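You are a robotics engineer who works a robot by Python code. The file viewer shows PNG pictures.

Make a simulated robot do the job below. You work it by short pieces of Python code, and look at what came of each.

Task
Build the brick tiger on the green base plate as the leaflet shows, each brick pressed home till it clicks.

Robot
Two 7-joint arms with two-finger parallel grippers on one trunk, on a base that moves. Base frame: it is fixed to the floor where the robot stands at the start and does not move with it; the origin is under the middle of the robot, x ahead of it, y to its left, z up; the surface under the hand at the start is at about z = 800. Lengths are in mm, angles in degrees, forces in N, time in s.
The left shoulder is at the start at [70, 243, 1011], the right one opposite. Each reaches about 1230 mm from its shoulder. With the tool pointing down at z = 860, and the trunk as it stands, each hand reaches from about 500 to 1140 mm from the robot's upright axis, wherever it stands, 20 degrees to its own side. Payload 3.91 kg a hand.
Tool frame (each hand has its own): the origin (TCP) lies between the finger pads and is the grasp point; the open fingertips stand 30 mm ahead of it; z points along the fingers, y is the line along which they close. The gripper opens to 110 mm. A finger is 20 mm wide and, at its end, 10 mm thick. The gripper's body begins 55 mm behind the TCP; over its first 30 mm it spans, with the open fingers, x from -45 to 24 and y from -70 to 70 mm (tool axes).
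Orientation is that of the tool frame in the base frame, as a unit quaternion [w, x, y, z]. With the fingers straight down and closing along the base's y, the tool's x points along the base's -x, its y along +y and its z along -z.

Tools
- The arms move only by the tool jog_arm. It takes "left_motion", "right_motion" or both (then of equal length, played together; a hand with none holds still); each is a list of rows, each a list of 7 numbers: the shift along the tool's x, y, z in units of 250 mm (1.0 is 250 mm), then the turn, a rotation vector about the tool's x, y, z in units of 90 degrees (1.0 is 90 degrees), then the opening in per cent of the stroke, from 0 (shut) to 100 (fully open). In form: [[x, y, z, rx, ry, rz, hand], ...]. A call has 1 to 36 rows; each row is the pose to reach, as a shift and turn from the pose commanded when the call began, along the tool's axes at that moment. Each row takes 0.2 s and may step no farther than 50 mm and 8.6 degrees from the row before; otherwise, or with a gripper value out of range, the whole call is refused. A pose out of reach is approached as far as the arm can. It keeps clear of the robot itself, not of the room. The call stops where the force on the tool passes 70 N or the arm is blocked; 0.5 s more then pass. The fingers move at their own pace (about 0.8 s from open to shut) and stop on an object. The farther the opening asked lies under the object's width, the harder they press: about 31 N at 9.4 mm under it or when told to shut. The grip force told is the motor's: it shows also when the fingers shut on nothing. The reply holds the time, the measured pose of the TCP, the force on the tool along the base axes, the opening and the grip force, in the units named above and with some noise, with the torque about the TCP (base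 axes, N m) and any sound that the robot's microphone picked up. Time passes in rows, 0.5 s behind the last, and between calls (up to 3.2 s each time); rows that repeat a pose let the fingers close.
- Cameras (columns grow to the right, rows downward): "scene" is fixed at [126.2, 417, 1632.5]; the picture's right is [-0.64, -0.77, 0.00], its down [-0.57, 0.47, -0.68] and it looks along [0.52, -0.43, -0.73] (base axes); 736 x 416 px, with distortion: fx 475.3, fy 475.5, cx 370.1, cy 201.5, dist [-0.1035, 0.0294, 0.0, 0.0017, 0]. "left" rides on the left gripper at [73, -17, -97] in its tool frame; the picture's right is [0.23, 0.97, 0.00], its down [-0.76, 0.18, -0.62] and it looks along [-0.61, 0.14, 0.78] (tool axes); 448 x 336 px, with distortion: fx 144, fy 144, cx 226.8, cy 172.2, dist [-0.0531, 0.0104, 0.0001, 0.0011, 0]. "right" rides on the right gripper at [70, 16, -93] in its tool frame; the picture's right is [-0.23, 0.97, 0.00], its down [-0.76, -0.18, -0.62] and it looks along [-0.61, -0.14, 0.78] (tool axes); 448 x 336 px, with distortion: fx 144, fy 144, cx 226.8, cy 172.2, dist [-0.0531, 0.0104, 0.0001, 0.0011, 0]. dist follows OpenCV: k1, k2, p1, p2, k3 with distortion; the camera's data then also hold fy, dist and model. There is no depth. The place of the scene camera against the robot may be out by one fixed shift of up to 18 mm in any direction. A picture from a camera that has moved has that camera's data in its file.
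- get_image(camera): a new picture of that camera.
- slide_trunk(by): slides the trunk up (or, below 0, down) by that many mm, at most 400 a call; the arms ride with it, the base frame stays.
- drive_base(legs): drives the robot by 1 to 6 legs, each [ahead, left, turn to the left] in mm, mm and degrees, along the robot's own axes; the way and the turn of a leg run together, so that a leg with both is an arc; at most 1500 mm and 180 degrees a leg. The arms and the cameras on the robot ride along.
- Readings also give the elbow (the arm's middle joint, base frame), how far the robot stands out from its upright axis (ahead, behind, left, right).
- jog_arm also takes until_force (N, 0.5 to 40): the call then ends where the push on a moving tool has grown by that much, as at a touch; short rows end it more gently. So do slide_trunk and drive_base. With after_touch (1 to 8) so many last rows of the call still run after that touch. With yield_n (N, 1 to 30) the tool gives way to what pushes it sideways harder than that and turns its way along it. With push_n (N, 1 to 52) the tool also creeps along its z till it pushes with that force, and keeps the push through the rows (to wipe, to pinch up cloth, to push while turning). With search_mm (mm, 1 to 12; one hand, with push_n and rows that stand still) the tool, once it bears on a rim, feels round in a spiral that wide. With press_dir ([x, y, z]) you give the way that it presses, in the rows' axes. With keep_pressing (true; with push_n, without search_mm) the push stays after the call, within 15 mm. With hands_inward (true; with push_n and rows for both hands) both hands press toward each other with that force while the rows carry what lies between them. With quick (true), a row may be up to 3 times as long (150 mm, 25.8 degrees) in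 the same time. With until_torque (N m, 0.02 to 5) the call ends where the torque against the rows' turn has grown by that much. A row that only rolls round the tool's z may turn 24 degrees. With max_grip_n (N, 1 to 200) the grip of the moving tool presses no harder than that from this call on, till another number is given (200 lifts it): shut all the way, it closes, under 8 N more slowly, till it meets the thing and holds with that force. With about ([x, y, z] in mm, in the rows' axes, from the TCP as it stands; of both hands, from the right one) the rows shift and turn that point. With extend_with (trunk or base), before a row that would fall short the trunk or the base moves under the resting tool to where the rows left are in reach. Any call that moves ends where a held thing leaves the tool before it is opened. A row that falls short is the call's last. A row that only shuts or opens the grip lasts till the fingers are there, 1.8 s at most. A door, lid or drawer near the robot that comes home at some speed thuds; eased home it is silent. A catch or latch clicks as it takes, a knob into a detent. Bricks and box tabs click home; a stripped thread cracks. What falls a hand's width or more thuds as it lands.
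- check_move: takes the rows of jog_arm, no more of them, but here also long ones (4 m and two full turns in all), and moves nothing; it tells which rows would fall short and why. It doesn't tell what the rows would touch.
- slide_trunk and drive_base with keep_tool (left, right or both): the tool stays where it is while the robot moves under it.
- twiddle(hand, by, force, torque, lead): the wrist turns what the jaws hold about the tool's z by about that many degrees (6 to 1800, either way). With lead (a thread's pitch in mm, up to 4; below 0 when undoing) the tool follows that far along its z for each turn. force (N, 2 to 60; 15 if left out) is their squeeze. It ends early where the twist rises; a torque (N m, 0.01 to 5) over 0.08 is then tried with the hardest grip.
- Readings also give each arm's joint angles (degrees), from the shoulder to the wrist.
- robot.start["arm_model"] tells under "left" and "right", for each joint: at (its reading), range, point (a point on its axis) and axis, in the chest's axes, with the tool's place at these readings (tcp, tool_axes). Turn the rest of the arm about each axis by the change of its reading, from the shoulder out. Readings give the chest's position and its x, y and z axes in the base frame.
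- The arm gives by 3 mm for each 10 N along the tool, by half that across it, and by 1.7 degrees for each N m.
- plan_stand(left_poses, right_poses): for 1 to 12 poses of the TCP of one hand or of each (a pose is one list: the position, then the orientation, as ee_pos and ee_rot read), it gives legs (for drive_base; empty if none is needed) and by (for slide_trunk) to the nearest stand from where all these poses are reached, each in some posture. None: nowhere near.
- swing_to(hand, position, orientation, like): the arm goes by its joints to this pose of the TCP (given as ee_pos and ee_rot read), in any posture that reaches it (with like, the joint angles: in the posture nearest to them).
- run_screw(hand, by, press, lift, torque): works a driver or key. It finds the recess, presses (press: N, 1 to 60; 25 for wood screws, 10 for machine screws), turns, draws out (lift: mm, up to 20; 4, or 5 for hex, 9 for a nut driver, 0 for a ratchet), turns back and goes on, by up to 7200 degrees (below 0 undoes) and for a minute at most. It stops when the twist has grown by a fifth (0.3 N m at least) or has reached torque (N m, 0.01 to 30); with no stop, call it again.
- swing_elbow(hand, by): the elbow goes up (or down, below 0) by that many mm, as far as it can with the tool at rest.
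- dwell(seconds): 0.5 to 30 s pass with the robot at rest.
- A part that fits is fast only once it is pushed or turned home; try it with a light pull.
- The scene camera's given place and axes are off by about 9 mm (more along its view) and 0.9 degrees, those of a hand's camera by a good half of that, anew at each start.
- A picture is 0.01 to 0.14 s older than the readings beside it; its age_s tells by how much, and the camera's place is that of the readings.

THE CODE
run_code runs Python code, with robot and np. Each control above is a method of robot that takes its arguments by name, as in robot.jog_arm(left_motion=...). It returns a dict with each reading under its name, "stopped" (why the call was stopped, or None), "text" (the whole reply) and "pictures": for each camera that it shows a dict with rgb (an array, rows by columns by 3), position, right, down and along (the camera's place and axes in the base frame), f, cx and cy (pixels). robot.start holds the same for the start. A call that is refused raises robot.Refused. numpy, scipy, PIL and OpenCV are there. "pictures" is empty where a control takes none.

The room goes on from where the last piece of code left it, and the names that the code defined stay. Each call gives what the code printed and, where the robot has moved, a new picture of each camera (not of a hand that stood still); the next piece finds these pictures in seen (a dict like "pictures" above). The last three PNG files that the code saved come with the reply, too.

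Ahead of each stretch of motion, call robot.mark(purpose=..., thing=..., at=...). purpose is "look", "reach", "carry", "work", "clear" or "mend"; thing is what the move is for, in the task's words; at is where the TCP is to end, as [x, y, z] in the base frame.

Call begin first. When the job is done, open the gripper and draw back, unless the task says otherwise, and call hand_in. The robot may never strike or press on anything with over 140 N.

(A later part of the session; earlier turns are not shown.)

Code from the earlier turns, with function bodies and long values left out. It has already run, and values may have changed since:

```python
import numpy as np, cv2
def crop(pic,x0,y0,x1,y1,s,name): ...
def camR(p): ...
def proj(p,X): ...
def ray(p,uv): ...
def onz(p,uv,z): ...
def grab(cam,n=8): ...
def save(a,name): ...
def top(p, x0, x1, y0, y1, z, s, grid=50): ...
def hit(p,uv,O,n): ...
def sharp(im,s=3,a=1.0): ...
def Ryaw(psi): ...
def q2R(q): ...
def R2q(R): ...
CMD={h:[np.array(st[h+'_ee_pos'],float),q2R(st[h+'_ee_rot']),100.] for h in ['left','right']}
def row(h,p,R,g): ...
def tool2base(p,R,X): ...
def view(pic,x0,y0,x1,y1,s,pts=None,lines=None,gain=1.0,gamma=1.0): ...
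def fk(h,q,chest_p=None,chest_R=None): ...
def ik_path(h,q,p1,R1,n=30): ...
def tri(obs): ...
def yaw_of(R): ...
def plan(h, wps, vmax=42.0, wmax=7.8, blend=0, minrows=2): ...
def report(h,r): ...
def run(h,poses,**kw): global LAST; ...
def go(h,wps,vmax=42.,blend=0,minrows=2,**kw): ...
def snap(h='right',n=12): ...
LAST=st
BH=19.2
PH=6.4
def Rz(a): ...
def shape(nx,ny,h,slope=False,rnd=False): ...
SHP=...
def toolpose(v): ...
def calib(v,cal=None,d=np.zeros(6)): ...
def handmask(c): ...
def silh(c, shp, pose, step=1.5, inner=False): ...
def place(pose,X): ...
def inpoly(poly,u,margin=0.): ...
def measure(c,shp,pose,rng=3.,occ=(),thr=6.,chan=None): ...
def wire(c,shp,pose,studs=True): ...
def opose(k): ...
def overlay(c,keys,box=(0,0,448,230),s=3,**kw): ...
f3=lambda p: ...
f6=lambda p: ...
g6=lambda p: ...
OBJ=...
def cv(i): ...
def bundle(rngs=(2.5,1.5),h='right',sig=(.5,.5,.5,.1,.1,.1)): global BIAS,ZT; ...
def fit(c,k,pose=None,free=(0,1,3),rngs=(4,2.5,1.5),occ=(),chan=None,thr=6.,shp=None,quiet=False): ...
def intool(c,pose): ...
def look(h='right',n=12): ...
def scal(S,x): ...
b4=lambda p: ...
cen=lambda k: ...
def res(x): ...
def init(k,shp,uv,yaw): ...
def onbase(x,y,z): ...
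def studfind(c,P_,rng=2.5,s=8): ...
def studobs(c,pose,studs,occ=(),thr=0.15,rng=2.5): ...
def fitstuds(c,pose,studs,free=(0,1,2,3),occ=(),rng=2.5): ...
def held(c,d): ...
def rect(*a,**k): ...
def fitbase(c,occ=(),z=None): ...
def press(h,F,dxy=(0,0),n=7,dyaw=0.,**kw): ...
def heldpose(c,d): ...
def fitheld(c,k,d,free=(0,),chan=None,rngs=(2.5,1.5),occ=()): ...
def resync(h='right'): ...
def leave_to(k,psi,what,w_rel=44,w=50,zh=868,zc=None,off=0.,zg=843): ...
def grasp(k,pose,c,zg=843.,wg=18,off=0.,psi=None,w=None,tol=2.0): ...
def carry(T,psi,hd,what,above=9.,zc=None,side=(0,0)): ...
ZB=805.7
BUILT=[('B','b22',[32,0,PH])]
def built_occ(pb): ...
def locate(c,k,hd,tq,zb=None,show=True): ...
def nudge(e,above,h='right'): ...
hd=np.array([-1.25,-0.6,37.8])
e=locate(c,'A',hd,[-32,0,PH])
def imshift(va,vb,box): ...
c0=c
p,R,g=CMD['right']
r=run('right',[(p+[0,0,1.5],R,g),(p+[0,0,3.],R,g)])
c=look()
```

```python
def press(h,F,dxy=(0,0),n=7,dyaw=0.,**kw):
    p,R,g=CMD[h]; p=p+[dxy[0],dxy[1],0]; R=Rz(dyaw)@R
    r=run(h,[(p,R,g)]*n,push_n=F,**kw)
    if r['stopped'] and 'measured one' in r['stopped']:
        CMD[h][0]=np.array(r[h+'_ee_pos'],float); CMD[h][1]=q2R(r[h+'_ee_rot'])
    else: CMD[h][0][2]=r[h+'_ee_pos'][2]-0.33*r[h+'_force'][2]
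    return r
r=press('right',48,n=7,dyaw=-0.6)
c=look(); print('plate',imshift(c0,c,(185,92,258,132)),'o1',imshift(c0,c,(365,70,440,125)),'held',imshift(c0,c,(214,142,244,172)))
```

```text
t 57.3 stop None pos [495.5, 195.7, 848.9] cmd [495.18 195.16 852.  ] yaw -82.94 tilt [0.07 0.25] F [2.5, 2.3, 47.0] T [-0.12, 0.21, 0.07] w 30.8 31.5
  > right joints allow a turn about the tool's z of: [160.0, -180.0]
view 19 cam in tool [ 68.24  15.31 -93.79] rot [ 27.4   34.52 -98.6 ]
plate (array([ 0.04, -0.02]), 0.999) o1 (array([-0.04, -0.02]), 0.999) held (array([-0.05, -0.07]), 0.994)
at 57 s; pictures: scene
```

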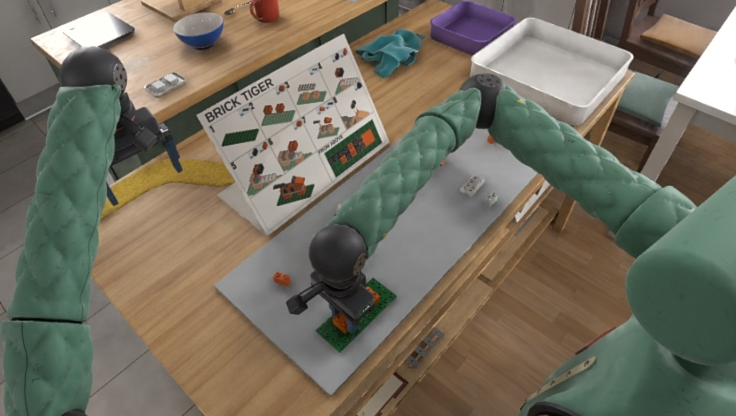

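```python
p,R,g=CMD['right']; r=run('right',[(np.r_[p[:2],z],R,g) for z in (841,848,850.5,852)])
c=look(); print('plate',imshift(c0,c,(185,92,258,132)),'o1',imshift(c0,c,(365,70,440,125)),'B',imshift(c0,c,(224,178,248,196)))
save(np.hstack([view(c0,175,80,275,200,7,gamma=0.7),view(c,175,80,275,200,7,gamma=0.7)]),'a.png')
```

```text
t 58.4 stop None pos [495.7, 194.6, 849.0] cmd [495.18 195.16 852.  ] yaw -82.94 tilt [0.08 0.09] F [0.1, 0.8, 1.9] T [-0.01, -0.03, 0.01] w 30.8 31.0
  > right joints allow a turn about the tool's z of: [160.0, -180.0]
view 20 cam in tool [ 68.56  14.66 -93.69] rot [ 27.36  34.57 -98.64]
plate (array([ 0.04, -0.02]), 0.999) o1 (array([ 1.45, -1.45]), 0.997) B (array([-0.17, -0.03]), 0.992)
at 58 s; pictures: scene, a.png
```

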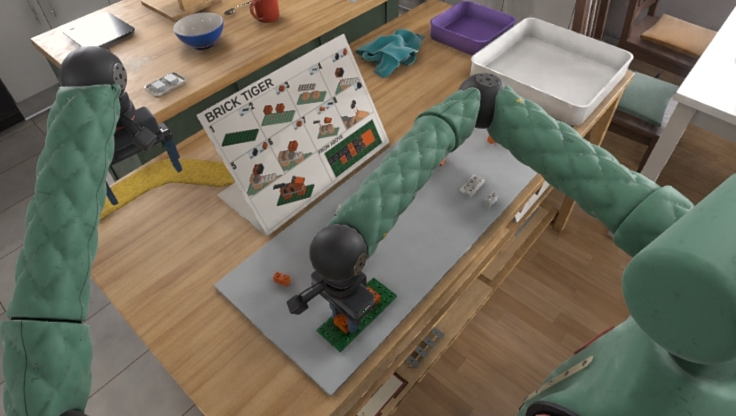

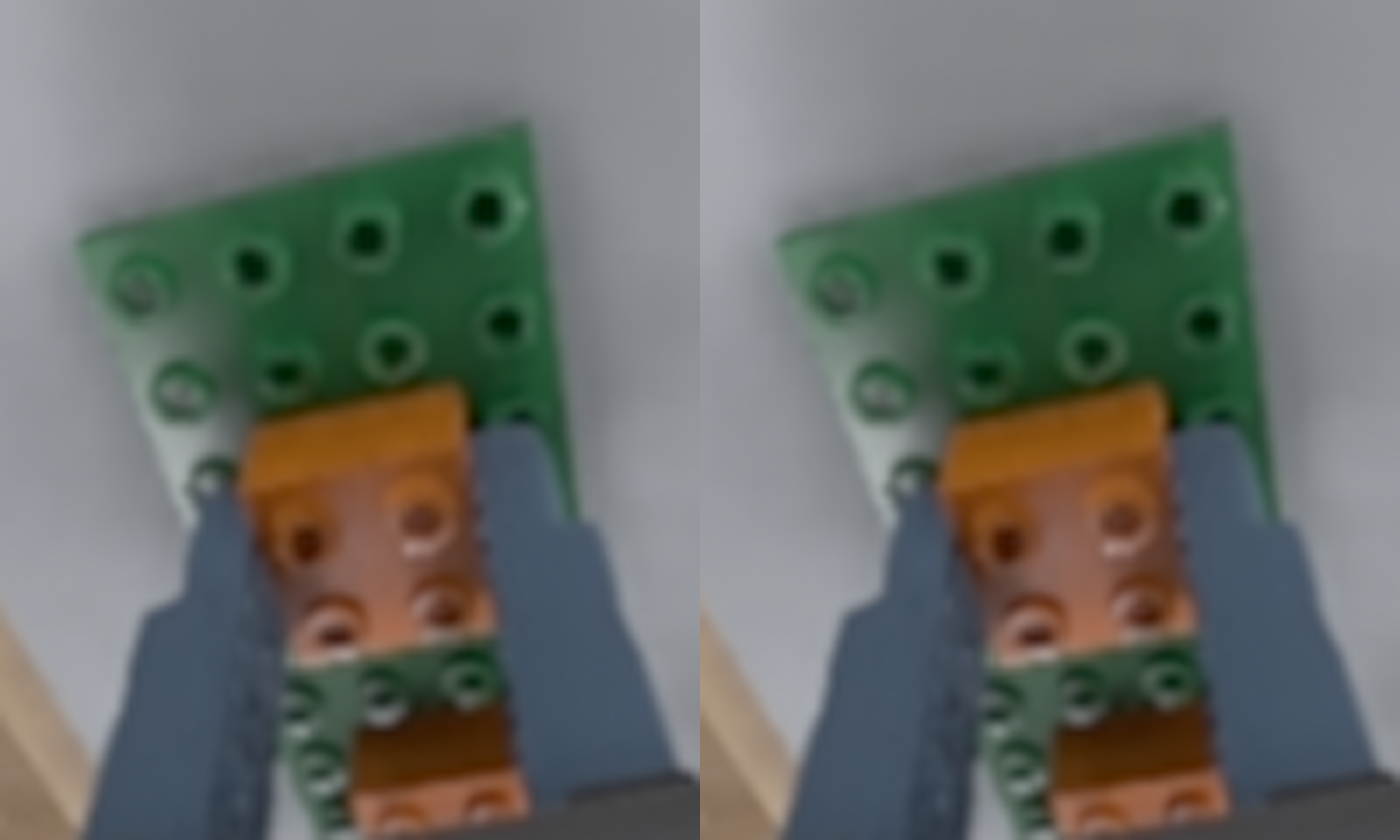

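```python
CMD['right'][0]=np.array([495.5,194.5,848.5]); CMD['right'][1]=Ryaw(-82.9)
c0=c
p,R,g=CMD['right']; r=run('right',[(np.r_[p[:2],z],R,g) for z in (850.5,852)])
c=look(); print('plate',imshift(c0,c,(185,92,258,132)),'o1',imshift(c0,c,(365,70,440,125)),'B',imshift(c0,c,(224,178,248,196)))
save(np.hstack([view(c0,175,80,275,200,7,gamma=0.7),view(c,175,80,275,200,7,gamma=0.7)]),'a.png')
```

```text
t 58.9 stop None pos [494.9, 194.7, 852.0] cmd [495.5 194.5 852. ] yaw -82.94 tilt [-0.01  0.16] F [0.1, 0.3, -0.5] T [0.0, -0.01, 0.02] w 30.8 30.7
  > right joints allow a turn about the tool's z of: [160.0, -180.0]
view 21 cam in tool [ 68.71  15.24 -92.9 ] rot [ 27.42  34.63 -98.64]
plate (array([ 0.04, -0.22]), 0.996) o1 (array([-3.49, -0.08]), 0.99) B (array([-0.04, -0.08]), 0.996)
at 59 s; pictures: scene, a.png
```

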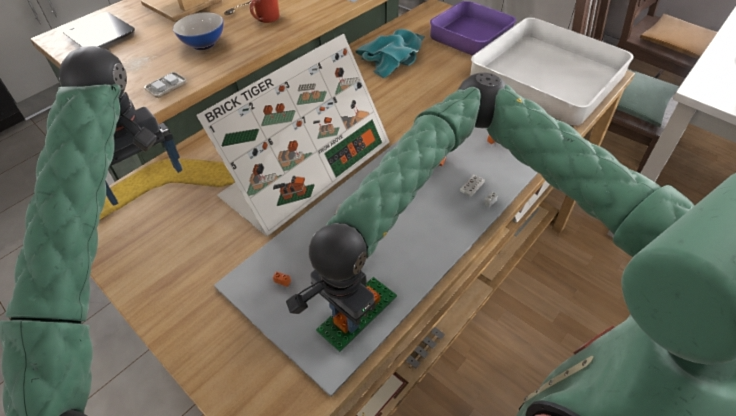

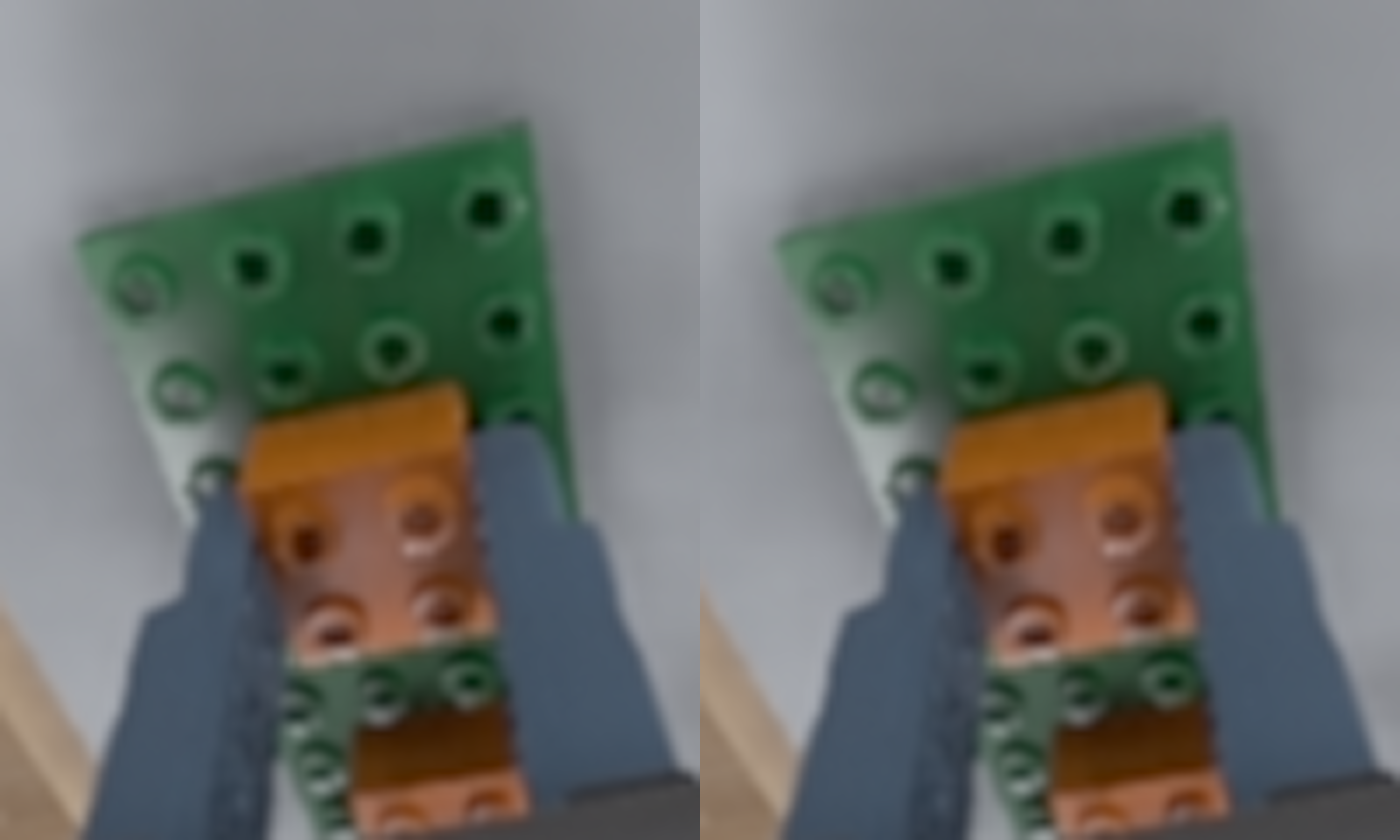

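```python
p,R,g=CMD['right']; r=run('right',[(np.r_[p[:2],z],R,g) for z in (850.,848.6)])
p,R,g=CMD['right']
robot.mark(purpose='clear',thing='orange 2x2 brick (hind leg)',at=list(map(float,p)))
run('right',[(p,R,46/1.1)])
BUILT.append(('A','b22',[-32,0,PH]))
q=p+R@[-63.5,0,0]+[0,0,0.8]
robot.mark(purpose='mend',thing='orange 2x2 brick (front leg)',at=list(map(float,q)))
go('right',[(p+R@[-10,0,-4],R,46),(q+R@[10,0,-3],R,46),(q,R,46)],vmax=25,blend=4)
c=look(); pb=fitbase(c,built_occ(opose('base'))); OBJ['base'][1]=[pb[0],pb[1],0,pb[3]]
for k,s_,tq in BUILT:
    t=np.r_[place(pb,tq),pb[3]]; f=fit(c,k,t); print(k,intool(c,t),f-t)
L=wire(c,SHP['base'],pb,False)
for sh,po in built_occ(pb): L+=wire(c,sh,po)
save(view(c,140,0,300,200,6,lines=L,gamma=0.7),'a.png')
```

```text
t 59.8 stop None pos [495.1, 193.3, 849.6] cmd [495.5 194.5 848.6] yaw -82.94 tilt [0.16 0.01] F [-0.3, -1.0, 2.3] T [0.01, 0.0, 0.04] w 30.8 31.3
  > right joints allow a turn about the tool's z of: [160.0, -180.0]
t 60.6 stop None pos [495.5, 193.4, 849.6] cmd [495.5 194.5 848.6] yaw -82.94 tilt [0.16 0.01] F [1.1, -0.4, 0.9] T [-0.03, -0.03, -0.02] w 45.5 0.0
  > right joints allow a turn about the tool's z of: [160.0, -180.0]
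t 61.9 stop None pos [502.1, 130.4, 848.4] cmd [503.35 131.49 849.4 ] yaw -82.94 tilt [0.08 0.09] F [0.2, -0.1, 3.7] T [0.01, -0.1, 0.03] w 45.5 0.8
  > right joints allow a turn about the tool's z of: [160.0, -180.0]
view 22 cam in tool [ 68.32  15.74 -92.79] rot [ 27.44  34.47 -98.62]
fit base [502.46 161.23 808.79 -81.59] n 155 rms 0.72
studs [503.02 160.35 804.86 -82.67] 19 rms 0.22
fit B [506.72 129.92 813.22 -83.28] n 57 rms 0.31
B [-1.39  5.19 35.22  0.73] [-0.4   0.83  0.   -1.15]
fit A [498.85 192.33 813.22 -82.91] n 118 rms 0.35
A [62.61  4.38 35.35  0.73] [ 0.49 -0.15  0.   -0.78]
at 62 s; pictures: scene, right, a.png
```

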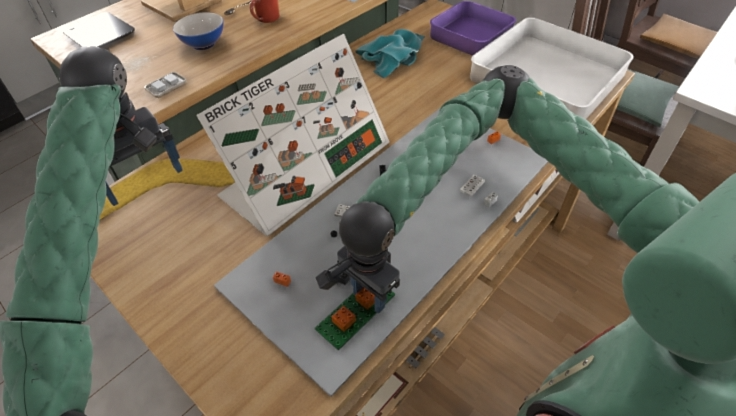

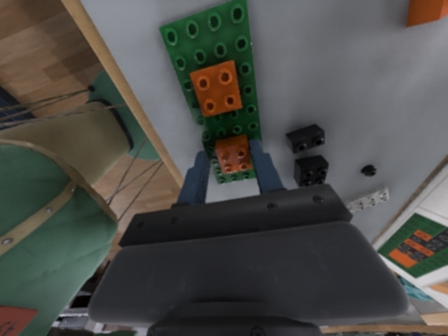

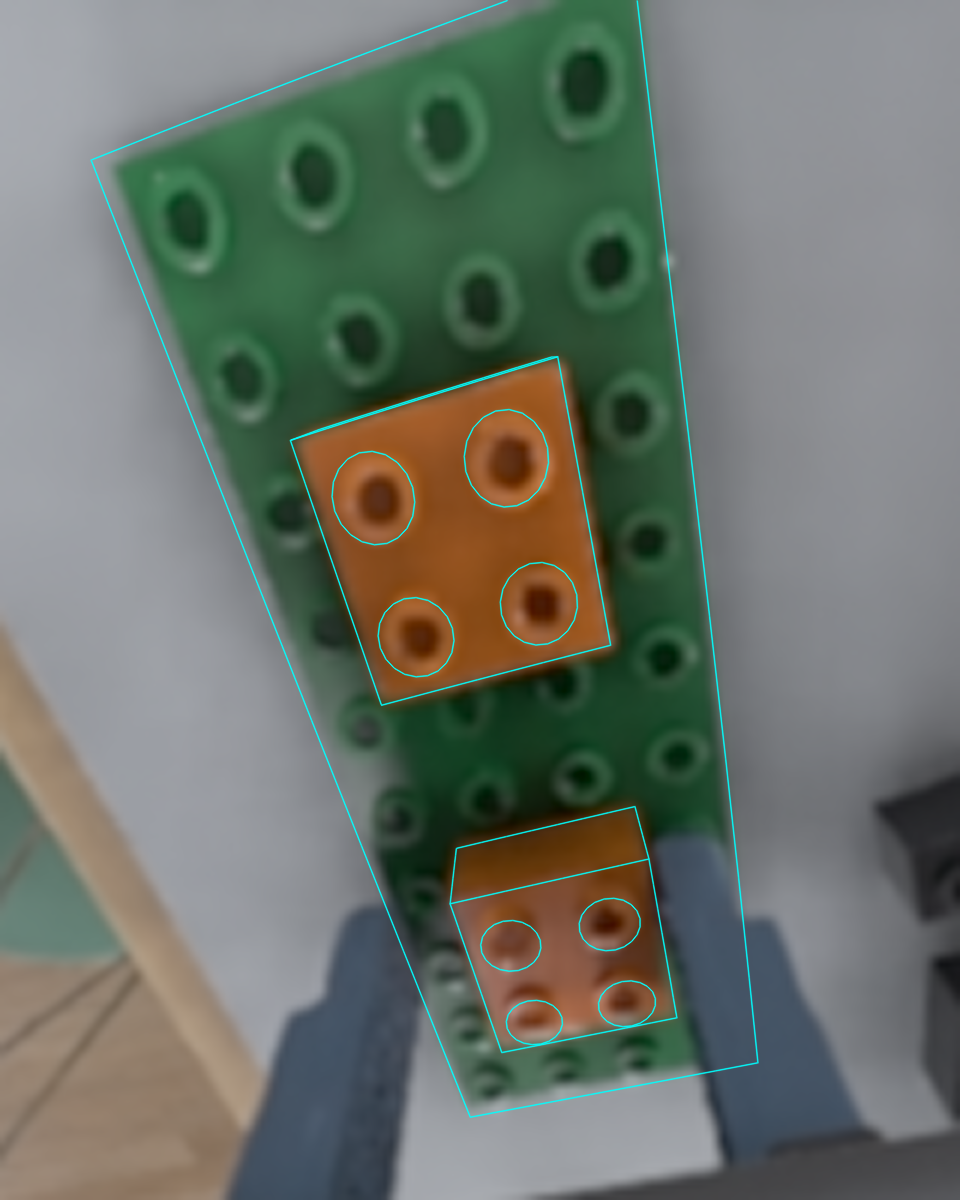

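```python
OBJ['base'][1]=[503,160.3,0,-82.7]
pb=fitbase(c,built_occ(opose('base'))); OBJ['base'][1]=[pb[0],pb[1],0,pb[3]]
for k,s_,tq in BUILT:
    t=np.r_[place(pb,tq),pb[3]]; f=fit(c,k,t,free=(2,)); print(k,intool(c,t),f-t); f=fitstuds(c,t,SHP['b22']['studs'],free=(2,)); print(f-t)
for i in [9,16,17,18,19,20,21,22]:
    print(i,cv(i)['tool'][0],fit(cv(i),'o1',np.r_[655.8,231.9,ZB,-61],free=(0,1,2,3),quiet=True))
L=wire(c,SHP['base'],pb,True)
for sh,po in built_occ(pb): L+=wire(c,sh,po)
save(view(c,140,0,300,200,6,lines=L,gamma=0.7),'a.png')
```

```text
fit base [502.98 160.29 804.18 -82.67] n 219 rms 0.25
studs [503.01 160.35 804.9  -82.71] 19 rms 0.19
fit B [507.07 128.58 811.27 -82.69] n 56 rms 0.56
B [-1.89  5.07 37.5   0.17] [0.   0.   0.33 0.  ]
studs [507.07 128.58 811.9  -82.69] 4 rms 0.31
[0.   0.   0.96 0.  ]
fit A [498.92 192.06 813.95 -82.69] n 119 rms 0.41
A [62.11  4.88 37.63  0.17] [0.   0.   3.01 0.  ]
studs [498.92 192.06 812.26 -82.69] 4 rms 0.14
[0.   0.   1.32 0.  ]
9 [503.15 132.44 849.52] [655.45 232.27 805.7  -59.81]
16 [495.18 195.16 849.15] [655.04 232.36 806.25 -61.58]
17 [494.91 194.98 849.51] [654.64 232.69 806.95 -61.68]
18 [494.91 194.98 849.51] [654.73 232.67 806.88 -61.64]
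19 [494.91 194.97 849.44] [654.81 232.71 806.78 -61.46]
20 [494.73 193.99 849.49] [655.21 232.55 806.58 -61.46]
21 [494.2  194.17 852.13] [654.46 232.35 806.71 -61.69]
22 [501.75 129.74 848.44] [657.59 232.05 802.12 -60.33]
at 62 s; pictures: a.png
```

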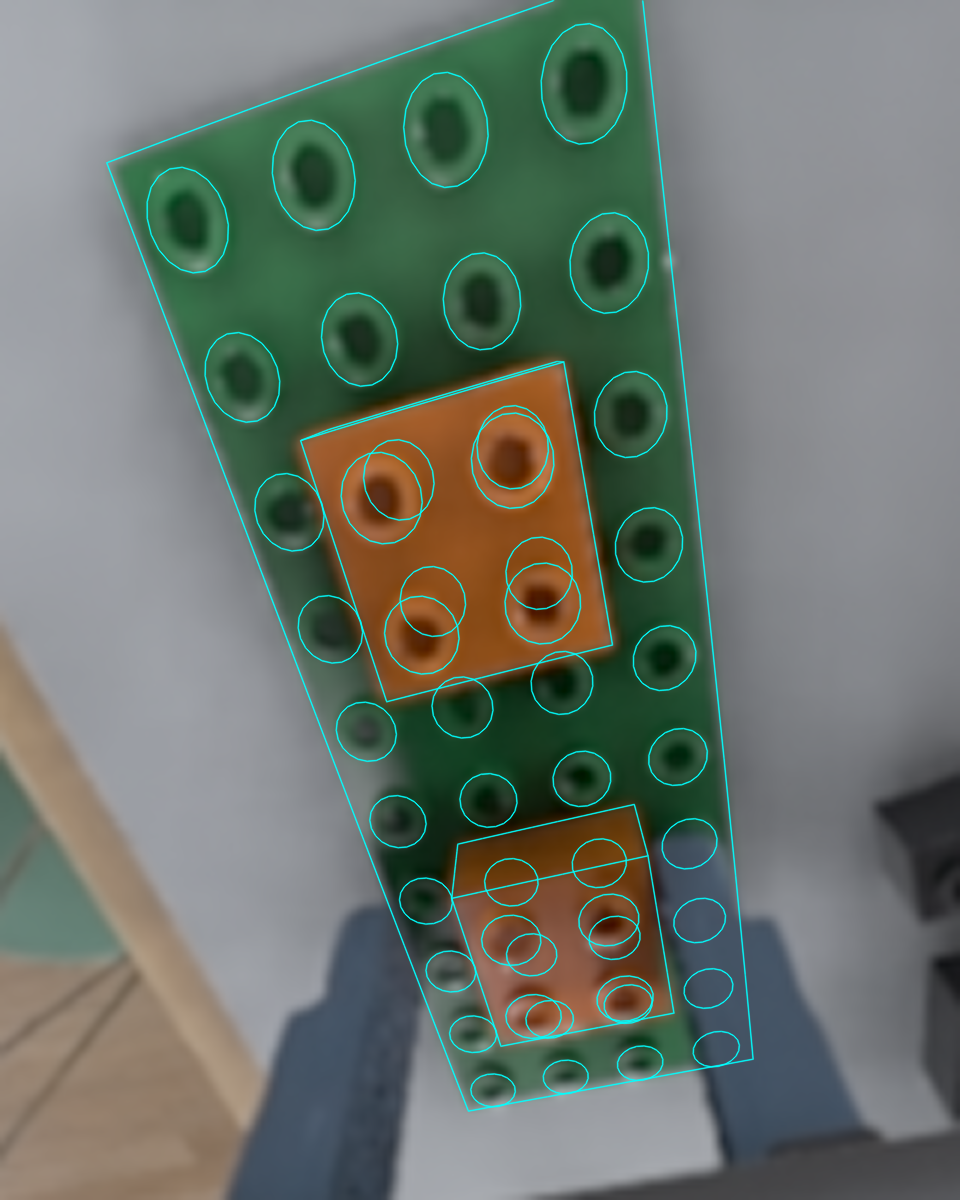

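```python
CMD['right'][0]=np.array([502.0,130.1,847.8])
p,R,g=CMD['right']; q=p+R@[-1.0,5.65,0]; q[2]=853
robot.mark(purpose='mend',thing='orange 2x2 brick (front leg)',at=list(map(float,q)))
run('right',[(np.r_[p[:2],852.5],R,g),(q,Ryaw(-82.75),g)])
p,R,g=CMD['right']; run('right',[(p,R,18/1.1)])
c0=look()
KZ=0.39
def press(h,F,dxy=(0,0),n=7,dyaw=0.,**kw):
    p,R,g=CMD[h]; p=p+[dxy[0],dxy[1],0]; R=Rz(dyaw)@R
    r=run(h,[(p,R,g)]*n,push_n=F,**kw)
    if r['stopped'] and 'measured one' in r['stopped']:
        CMD[h][0]=np.array(r[h+'_ee_pos'],float); CMD[h][1]=q2R(r[h+'_ee_rot'])
    else: CMD[h][0][2]=r[h+'_ee_pos'][2]-KZ*r[h+'_force'][2]
    return r
r=press('right',40,n=6)
c=look(); print('plate',imshift(c0,c,(206,118,256,134)),'far',imshift(c0,c,(218,174,246,186)),'held',imshift(c0,c,(214,142,244,172)))
for cc in (c0,c):
    pb=fitbase(cc,built_occ(opose('base'))); print(intool(cc,np.r_[place(pb,[32,0,PH]),pb[3]]))
```

```text
t 62.9 stop None pos [508.1, 130.2, 854.8] cmd [507.73 129.81 853.  ] yaw -82.94 tilt [0. 0.] F [0.5, -0.2, -0.1] T [-0.03, 0.0, 0.01] w 45.5 0.0
  > right joints allow a turn about the tool's z of: [160.0, -180.0]
t 63.7 stop None pos [509.4, 128.8, 854.7] cmd [507.73 129.81 853.  ] yaw -82.94 tilt [-0.08 -0.09] F [-0.6, 0.6, 1.4] T [-0.01, -0.01, -0.02] w 30.3 30.5
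  > right joints allow a turn about the tool's z of: [160.0, -180.0]
  > heard: click
view 23 cam in tool [ 69.34  14.2  -94.01] rot [ 27.41  34.47 -98.67]
t 65.1 stop None pos [509.4, 129.0, 854.2] cmd [507.73 129.81 853.  ] yaw -82.94 tilt [ 0.09 -0.08] F [-2.9, -2.5, 38.8] T [-0.1, 0.0, -0.04] w 30.3 31.0
  > right joints allow a turn about the tool's z of: [160.0, -180.0]
view 24 cam in tool [ 69.45  14.28 -93.99] rot [ 27.37  34.52 -98.71]
plate (array([-0.27,  0.18]), 0.984) far (array([-0.23,  0.3 ]), 0.993) held (array([-0.09,  0.11]), 0.987)
fit base [503.64 160.19 805.75 -82.86] n 203 rms 0.16
studs [503.64 160.17 806.6  -82.9 ] 18 rms 0.51
[-0.05 -0.56 42.77  0.01]
fit base [503.66 160.38 805.56 -82.84] n 205 rms 0.16
studs [503.71 160.38 806.63 -82.83] 18 rms 0.51
[-0.1  -0.59 42.33  0.09]
at 65 s; pictures: scene, right
```

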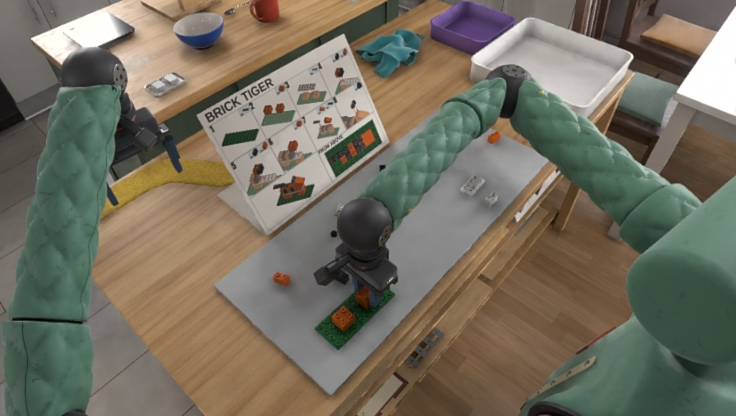

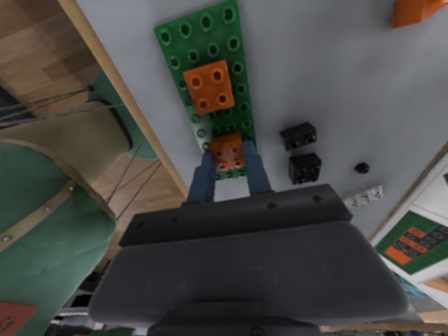

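```python
def pull(dz=2.8,h='right'):
    p,R,g=CMD[h]; z=LAST[h+'_ee_pos'][2]
    return run(h,[(np.r_[p[:2],zz],R,g) for zz in ((p[2]+z)/2,z-0.5,z+dz)])
c0=c; z_seat=r['right_ee_pos'][2]
r=pull()
c=look(); print('plate',imshift(c0,c,(206,118,256,134)),'far',imshift(c0,c,(218,174,246,186)),'end',imshift(c0,c,(150,10,200,60)),'k',imshift(c0,c,(278,118,325,180)))
```

```text
t 66.1 stop None pos [507.4, 131.1, 857.3] cmd [507.73 129.81 857.  ] yaw -82.94 tilt [-0.08 -0.09] F [0.1, 0.1, 0.2] T [-0.01, -0.01, 0.0] w 30.3 31.2
  > right joints allow a turn about the tool's z of: [160.0, -180.0]
view 25 cam in tool [ 67.78  16.23 -92.41] rot [ 27.45  34.6  -98.71]
plate (array([ 0.02, -0.08]), 0.996) far (array([-0.07, -0.05]), 0.998) end (array([ 0.01, -0.11]), 0.996) k (array([-0.67, -1.04]), 0.996)
at 66 s; pictures: scene, right
```

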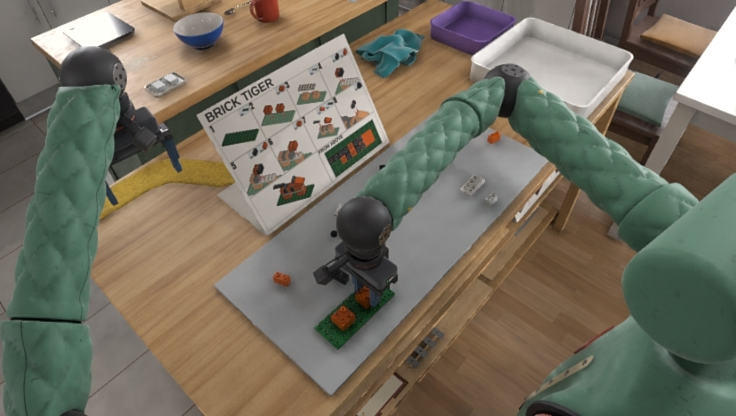

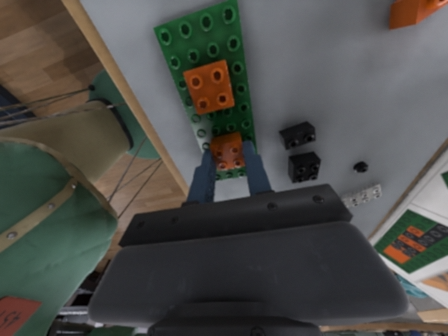

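```python
p,R,g=CMD['right']; r=run('right',[(np.r_[p[:2],z],R,g) for z in (855.,853.6)])
c=look(); pb=fitbase(c,built_occ(opose('base'))); OBJ['base'][1]=[pb[0],pb[1],0,pb[3]]
r=leave_to('w26',-145.8,'white 2x6 plate',zh=858,zg=839.5)
c=look(); pw=fitstuds(c,opose('w26'),SHP['p26']['studs'],free=(0,1,3),rng=3.5); pw2=fitstuds(c,pw,SHP['p26']['studs']); print(intool(c,pw),intool(c,pw2))
save(view(c,140,60,320,210,6,lines=wire(c,SHP['p26'],pw)),'a.png')
```

```text
t 66.8 stop None pos [508.8, 130.7, 854.9] cmd [507.73 129.81 853.6 ] yaw -82.94 tilt [-0.08 -0.09] F [-0.4, -0.1, 1.1] T [0.0, 0.0, -0.02] w 30.3 30.7
  > right joints allow a turn about the tool's z of: [160.0, -180.0]
view 26 cam in tool [ 69.1   13.67 -93.01] rot [ 27.47  34.59 -98.65]
fit base [502.66 161.74 805.77 -82.81] n 205 rms 0.16
studs [502.68 161.71 806.75 -82.85] 18 rms 0.56
t 67.3 stop None pos [509.3, 130.7, 854.7] cmd [507.73 129.81 853.6 ] yaw -82.94 tilt [-0.15 -0.17] F [0.3, 0.1, 0.6] T [0.01, 0.01, -0.01] w 44.3 0.1
  > right joints allow a turn about the tool's z of: [160.0, -180.0]
t 70.1 stop None pos [694.7, 2.4, 859.1] cmd [694.88   3.22 858.  ] yaw -146.03 tilt [-0.19 -0.18] F [0.2, -0.5, 0.3] T [-0.05, 0.01, 0.0] w 50.4 0.0
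  > right joints allow a turn about the tool's z of: [130.0, -210.0]
view 27 cam in tool [ 69.04  16.72 -92.79] rot [ 27.41  34.64 -98.71]
studs [ 693.51    5.09  806.57 -146.4 ] 12 rms 0.20
studs [ 693.65    5.14  806.84 -146.36] 12 rms 0.18
[ 1.04 -2.85 52.61 -0.36] [ 1.17 -2.82 52.34 -0.33]
at 70 s; pictures: scene, right, a.png
```

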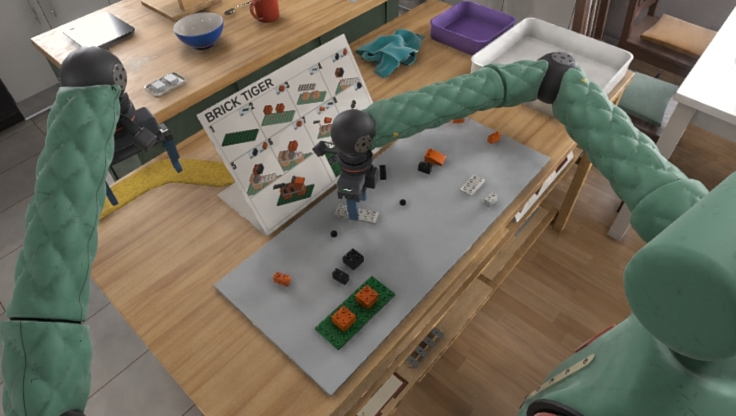

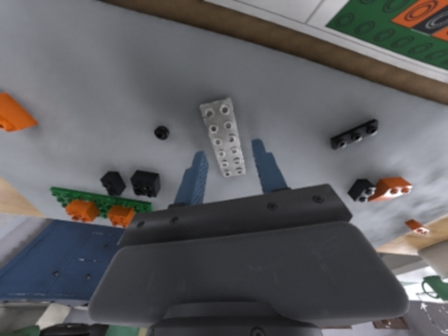

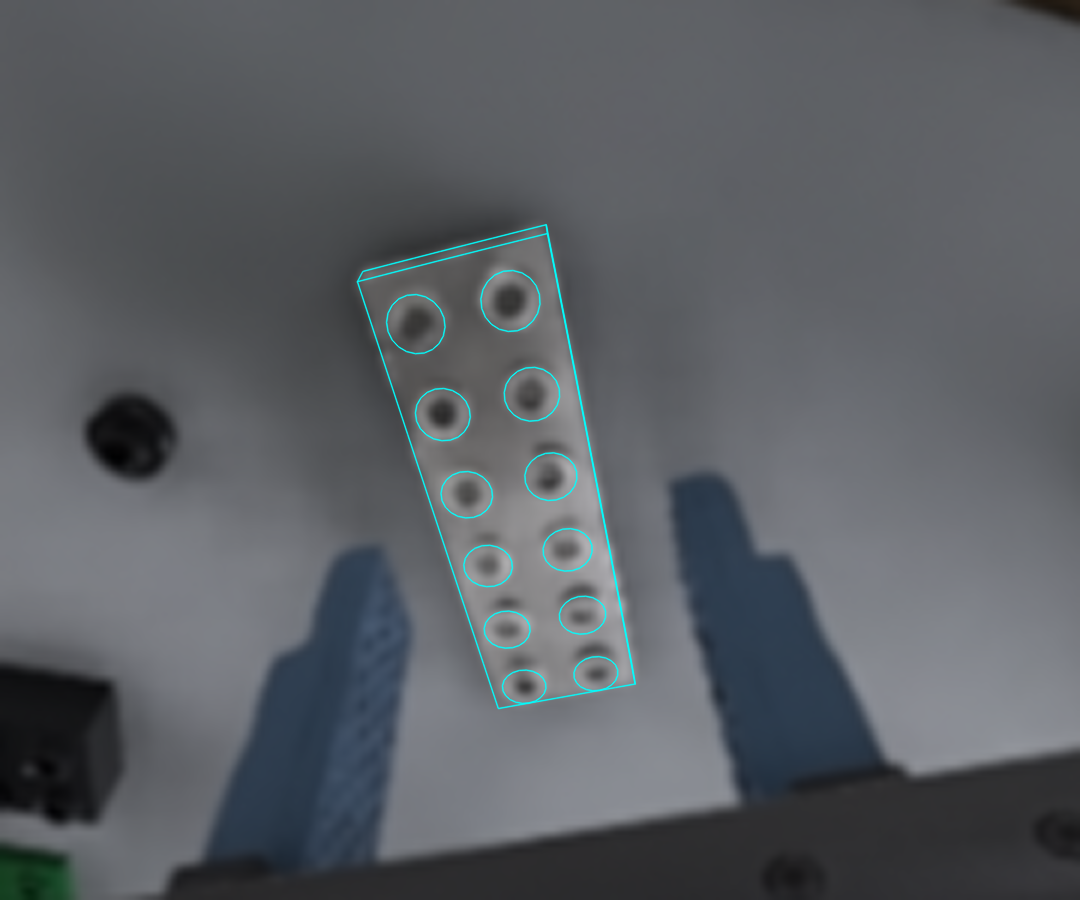

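```python
def descend(c,pose,dz,off=0.,w=None,dyaw=None):
    # relative move: object ends at tool (off,-0.6)
    d=intool(c,pose); p,R,g=CMD['right']; w=g*1.1 if w is None else w
    tp,tR=c['tool']; psi=yaw_of(R)+(d[3] if dyaw is None else dyaw)
    lat=np.array(pose[:3])-Ryaw(psi)@[off,-0.6,0]-tp; lat[2]=0
    return go('right',[(p+lat-[0,0,dz*0.3],psi,w),(p+lat-[0,0,dz],psi,w)],vmax=14,blend=4)
r=descend(c,pw2,19.0,w=46)
c=look(); pw2=fitstuds(c,pw2,SHP['p26']['studs']); d=intool(c,pw2); print(d)
if abs(d[1])<2.5 and 32.8<d[2]<35.3:
    p,R,g=CMD['right']; run('right',[(p,R,18/1.1)])
    c=look(); pw2=fitstuds(c,pw2,SHP['p26']['studs']); d=intool(c,pw2); print(d)
save(view(c,140,60,320,210,6,lines=wire(c,SHP['p26'],pw2)),'a.png')
```

```text
t 71.1 stop None pos [695.6, 5.2, 838.6] cmd [694.41   5.58 839.  ] yaw -146.03 tilt [0.08 0.14] F [0.2, -0.6, -0.1] T [0.02, -0.01, 0.02] w 46.6 0.1
  > right joints allow a turn about the tool's z of: [130.0, -210.0]
view 28 cam in tool [ 67.56  14.85 -93.25] rot [ 27.39  34.65 -98.73]
studs [ 693.93    6.24  807.2  -146.16] 12 rms 0.25
[ 0.13 -0.74 31.7  -0.11]
at 71 s; pictures: scene, right, a.png
```

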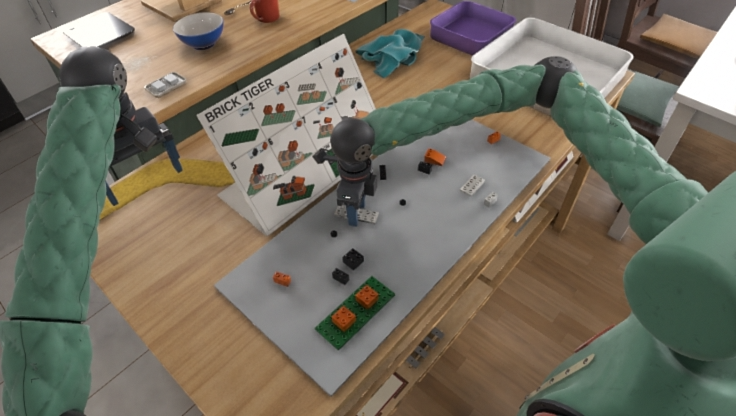

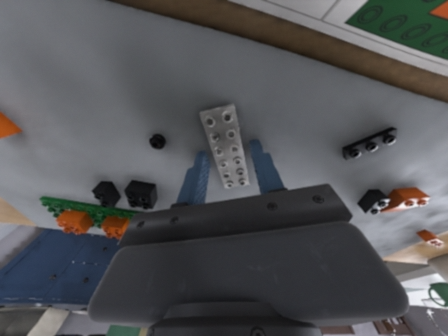

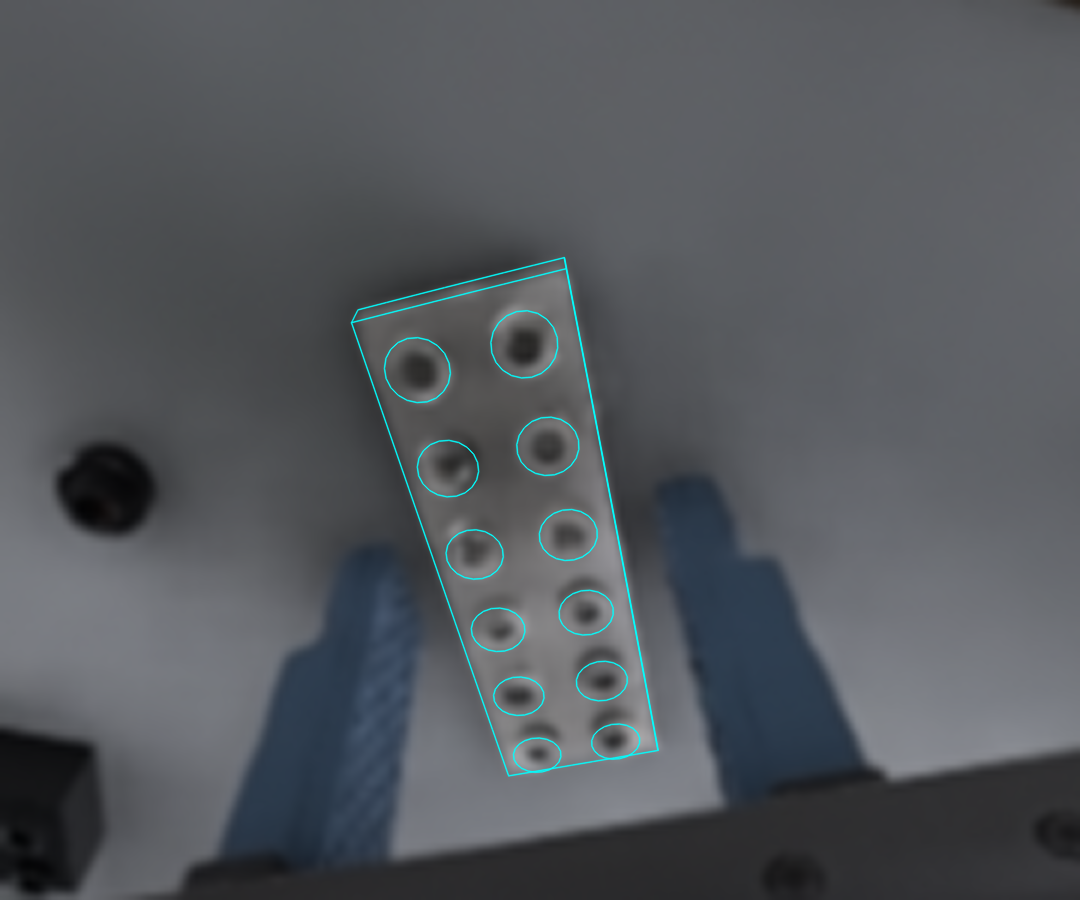

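```python
p,R,g=CMD['right']; run('right',[(p,R,18/1.1)])
c=look(); pw2=fitstuds(c,pw2,SHP['p26']['studs']); d=intool(c,pw2); print(d)
zg=c['tool'][0][2]; print(zg)
pw=fitstuds(c,np.r_[pw2[:2],806.2,pw2[3]],SHP['p26']['studs'],free=(0,1,3)); d=intool(c,pw); print(d)
hd=np.array([d[0],-0.6,d[2]+0.3]); cg=c
r=carry(onbase(0,0,PH+BH-0.9),OBJ['base'][1][3],hd,'white 2x6 plate',above=9)
LAST=robot.dwell(seconds=0.5); report('right',LAST)
c=look(); e=locate(c,'w26',hd,[0,0,PH+BH])
pw2=fitstuds(c,held(c,hd),SHP['p26']['studs']); print(intool(c,pw2))
pb=fitbase(c,built_occ(opose('base'))+[(SHP['p26'],heldpose(c,hd))]); print(intool(c,np.r_[place(pb,[0,0,PH+BH]),pb[3]]))
```

```text
t 71.6 stop None pos [694.8, 5.4, 838.9] cmd [694.41   5.58 839.  ] yaw -146.17 tilt [0. 0.] F [0.9, -0.7, 2.1] T [-0.06, -0.07, -0.04] w 30.6 30.8
  > right joints allow a turn about the tool's z of: [130.0, -210.0]
view 29 cam in tool [ 68.82  17.47 -93.5 ] rot [ 27.39  34.53 -98.58]
studs [ 694.22    5.42  807.68 -146.24] 10 rms 0.17
[-0.13 -0.72 31.63 -0.16]
839.30259790347
studs [ 693.53    5.14  806.2  -146.16] 10 rms 0.27
[-0.86 -0.87 33.1  -0.07]
t 74.5 stop None pos [502.6, 162.6, 873.9] cmd [503.16 162.66 873.67] yaw -82.78 tilt [-0.33  0.14] F [0.9, 0.6, 0.1] T [-0.01, -0.01, 0.01] w 30.6 30.5
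  > right joints allow a turn about the tool's z of: [160.0, -180.0]
t 75.0 stop None pos [502.8, 162.7, 873.9] cmd [503.16 162.66 873.67] yaw -82.78 tilt [-0.33  0.14] F [-0.3, -0.1, 0.0] T [0.01, 0.02, 0.01] w 30.6 31.2
view 30 cam in tool [ 69.24  15.39 -91.97] rot [ 27.37  34.47 -98.82]
fit base [503.17 161.23 805.7  -82.78] n 129 rms 0.16
studs [503.29 161.19 806.   -82.71] 11 rms 0.11
target in tool [-1.62  1.12 42.04  0.08] error [-0.76  1.72  8.64  0.08]
studs [501.47 162.18 841.44 -83.19] 10 rms 0.13
[-0.39 -0.56 32.07 -0.37]
fit base [503.19 161.23 805.75 -82.78] n 130 rms 0.22
studs [503.34 161.18 806.12 -82.67] 11 rms 0.11
[-1.63  1.15 41.96  0.11]
at 75 s; pictures: scene, right, a.png
```

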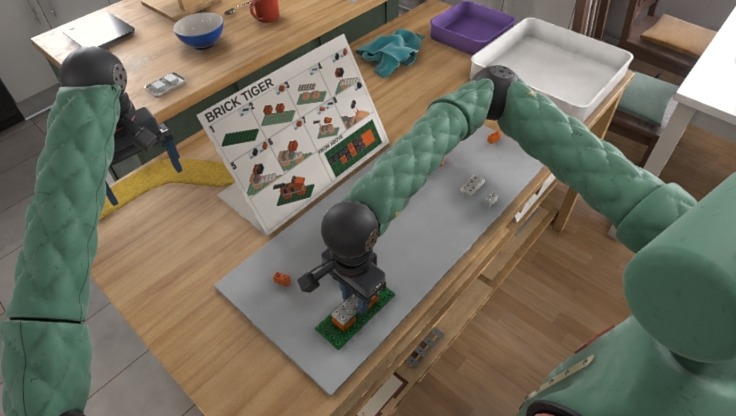

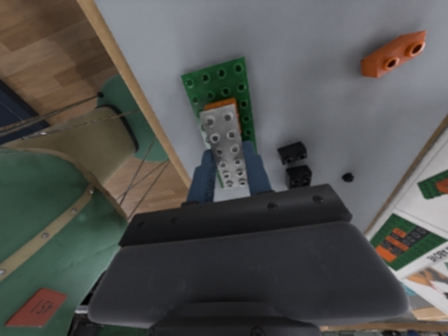

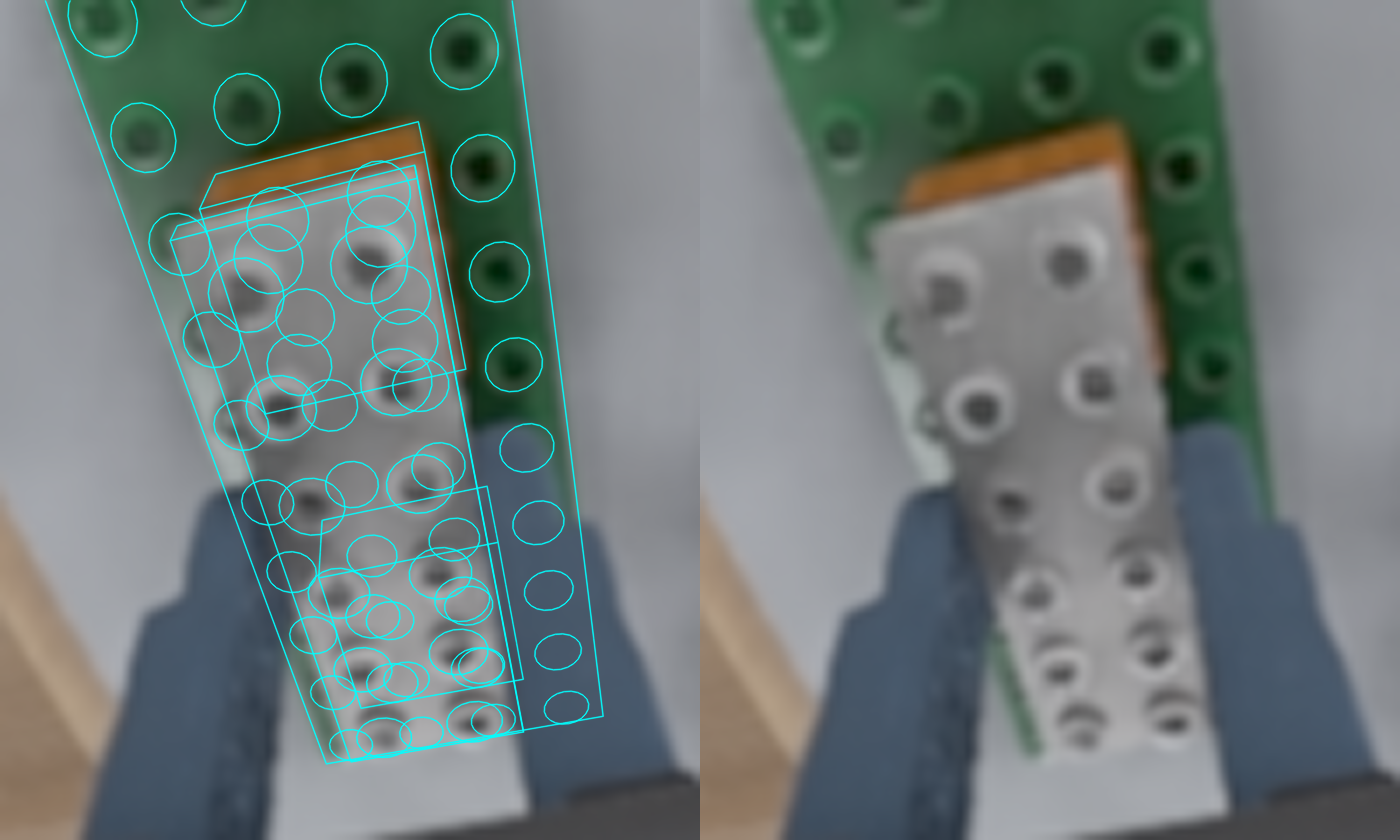

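```python
hd=np.array([-0.6,-0.6,32.7])
nudge(np.array([-1.03,1.72,9.3,0.35]),5.5)
c=look(); e=locate(c,'w26',hd,[0,0,PH+BH])
pb=fitbase(c,built_occ(opose('base'))+[(SHP['p26'],heldpose(c,hd))]); print(intool(c,np.r_[place(pb,[0,0,PH+BH]),pb[3]]))
pw2=fitstuds(c,held(c,hd),SHP['p26']['studs']); print(intool(c,pw2))
```

```text
t 75.6 stop None pos [504.0, 161.0, 871.1] cmd [505.   161.85 869.87] yaw -82.94 tilt [-0.41  0.06] F [-0.1, -0.1, 1.2] T [0.03, 0.01, -0.01] w 30.6 30.3
  > right joints allow a turn about the tool's z of: [160.0, -180.0]
view 31 cam in tool [ 68.48  16.49 -90.89] rot [ 27.46  34.49 -98.71]
fit base [502.89 160.36 805.7  -82.8 ] n 135 rms 0.21
studs [502.97 160.3  806.   -82.8 ] 11 rms 0.15
target in tool [-0.09 -0.82 38.75  0.12] error [ 0.51 -0.22  6.05  0.12]
fit base [502.88 160.36 805.76 -82.82] n 135 rms 0.20
studs [503.   160.34 806.39 -82.8 ] 11 rms 0.13
[-0.07 -0.81 38.53  0.11]
studs [503.26 160.07 838.16 -83.26] 10 rms 0.11
[-0.37 -0.56 32.04 -0.34]
at 76 s; pictures: scene, right, a.png
```

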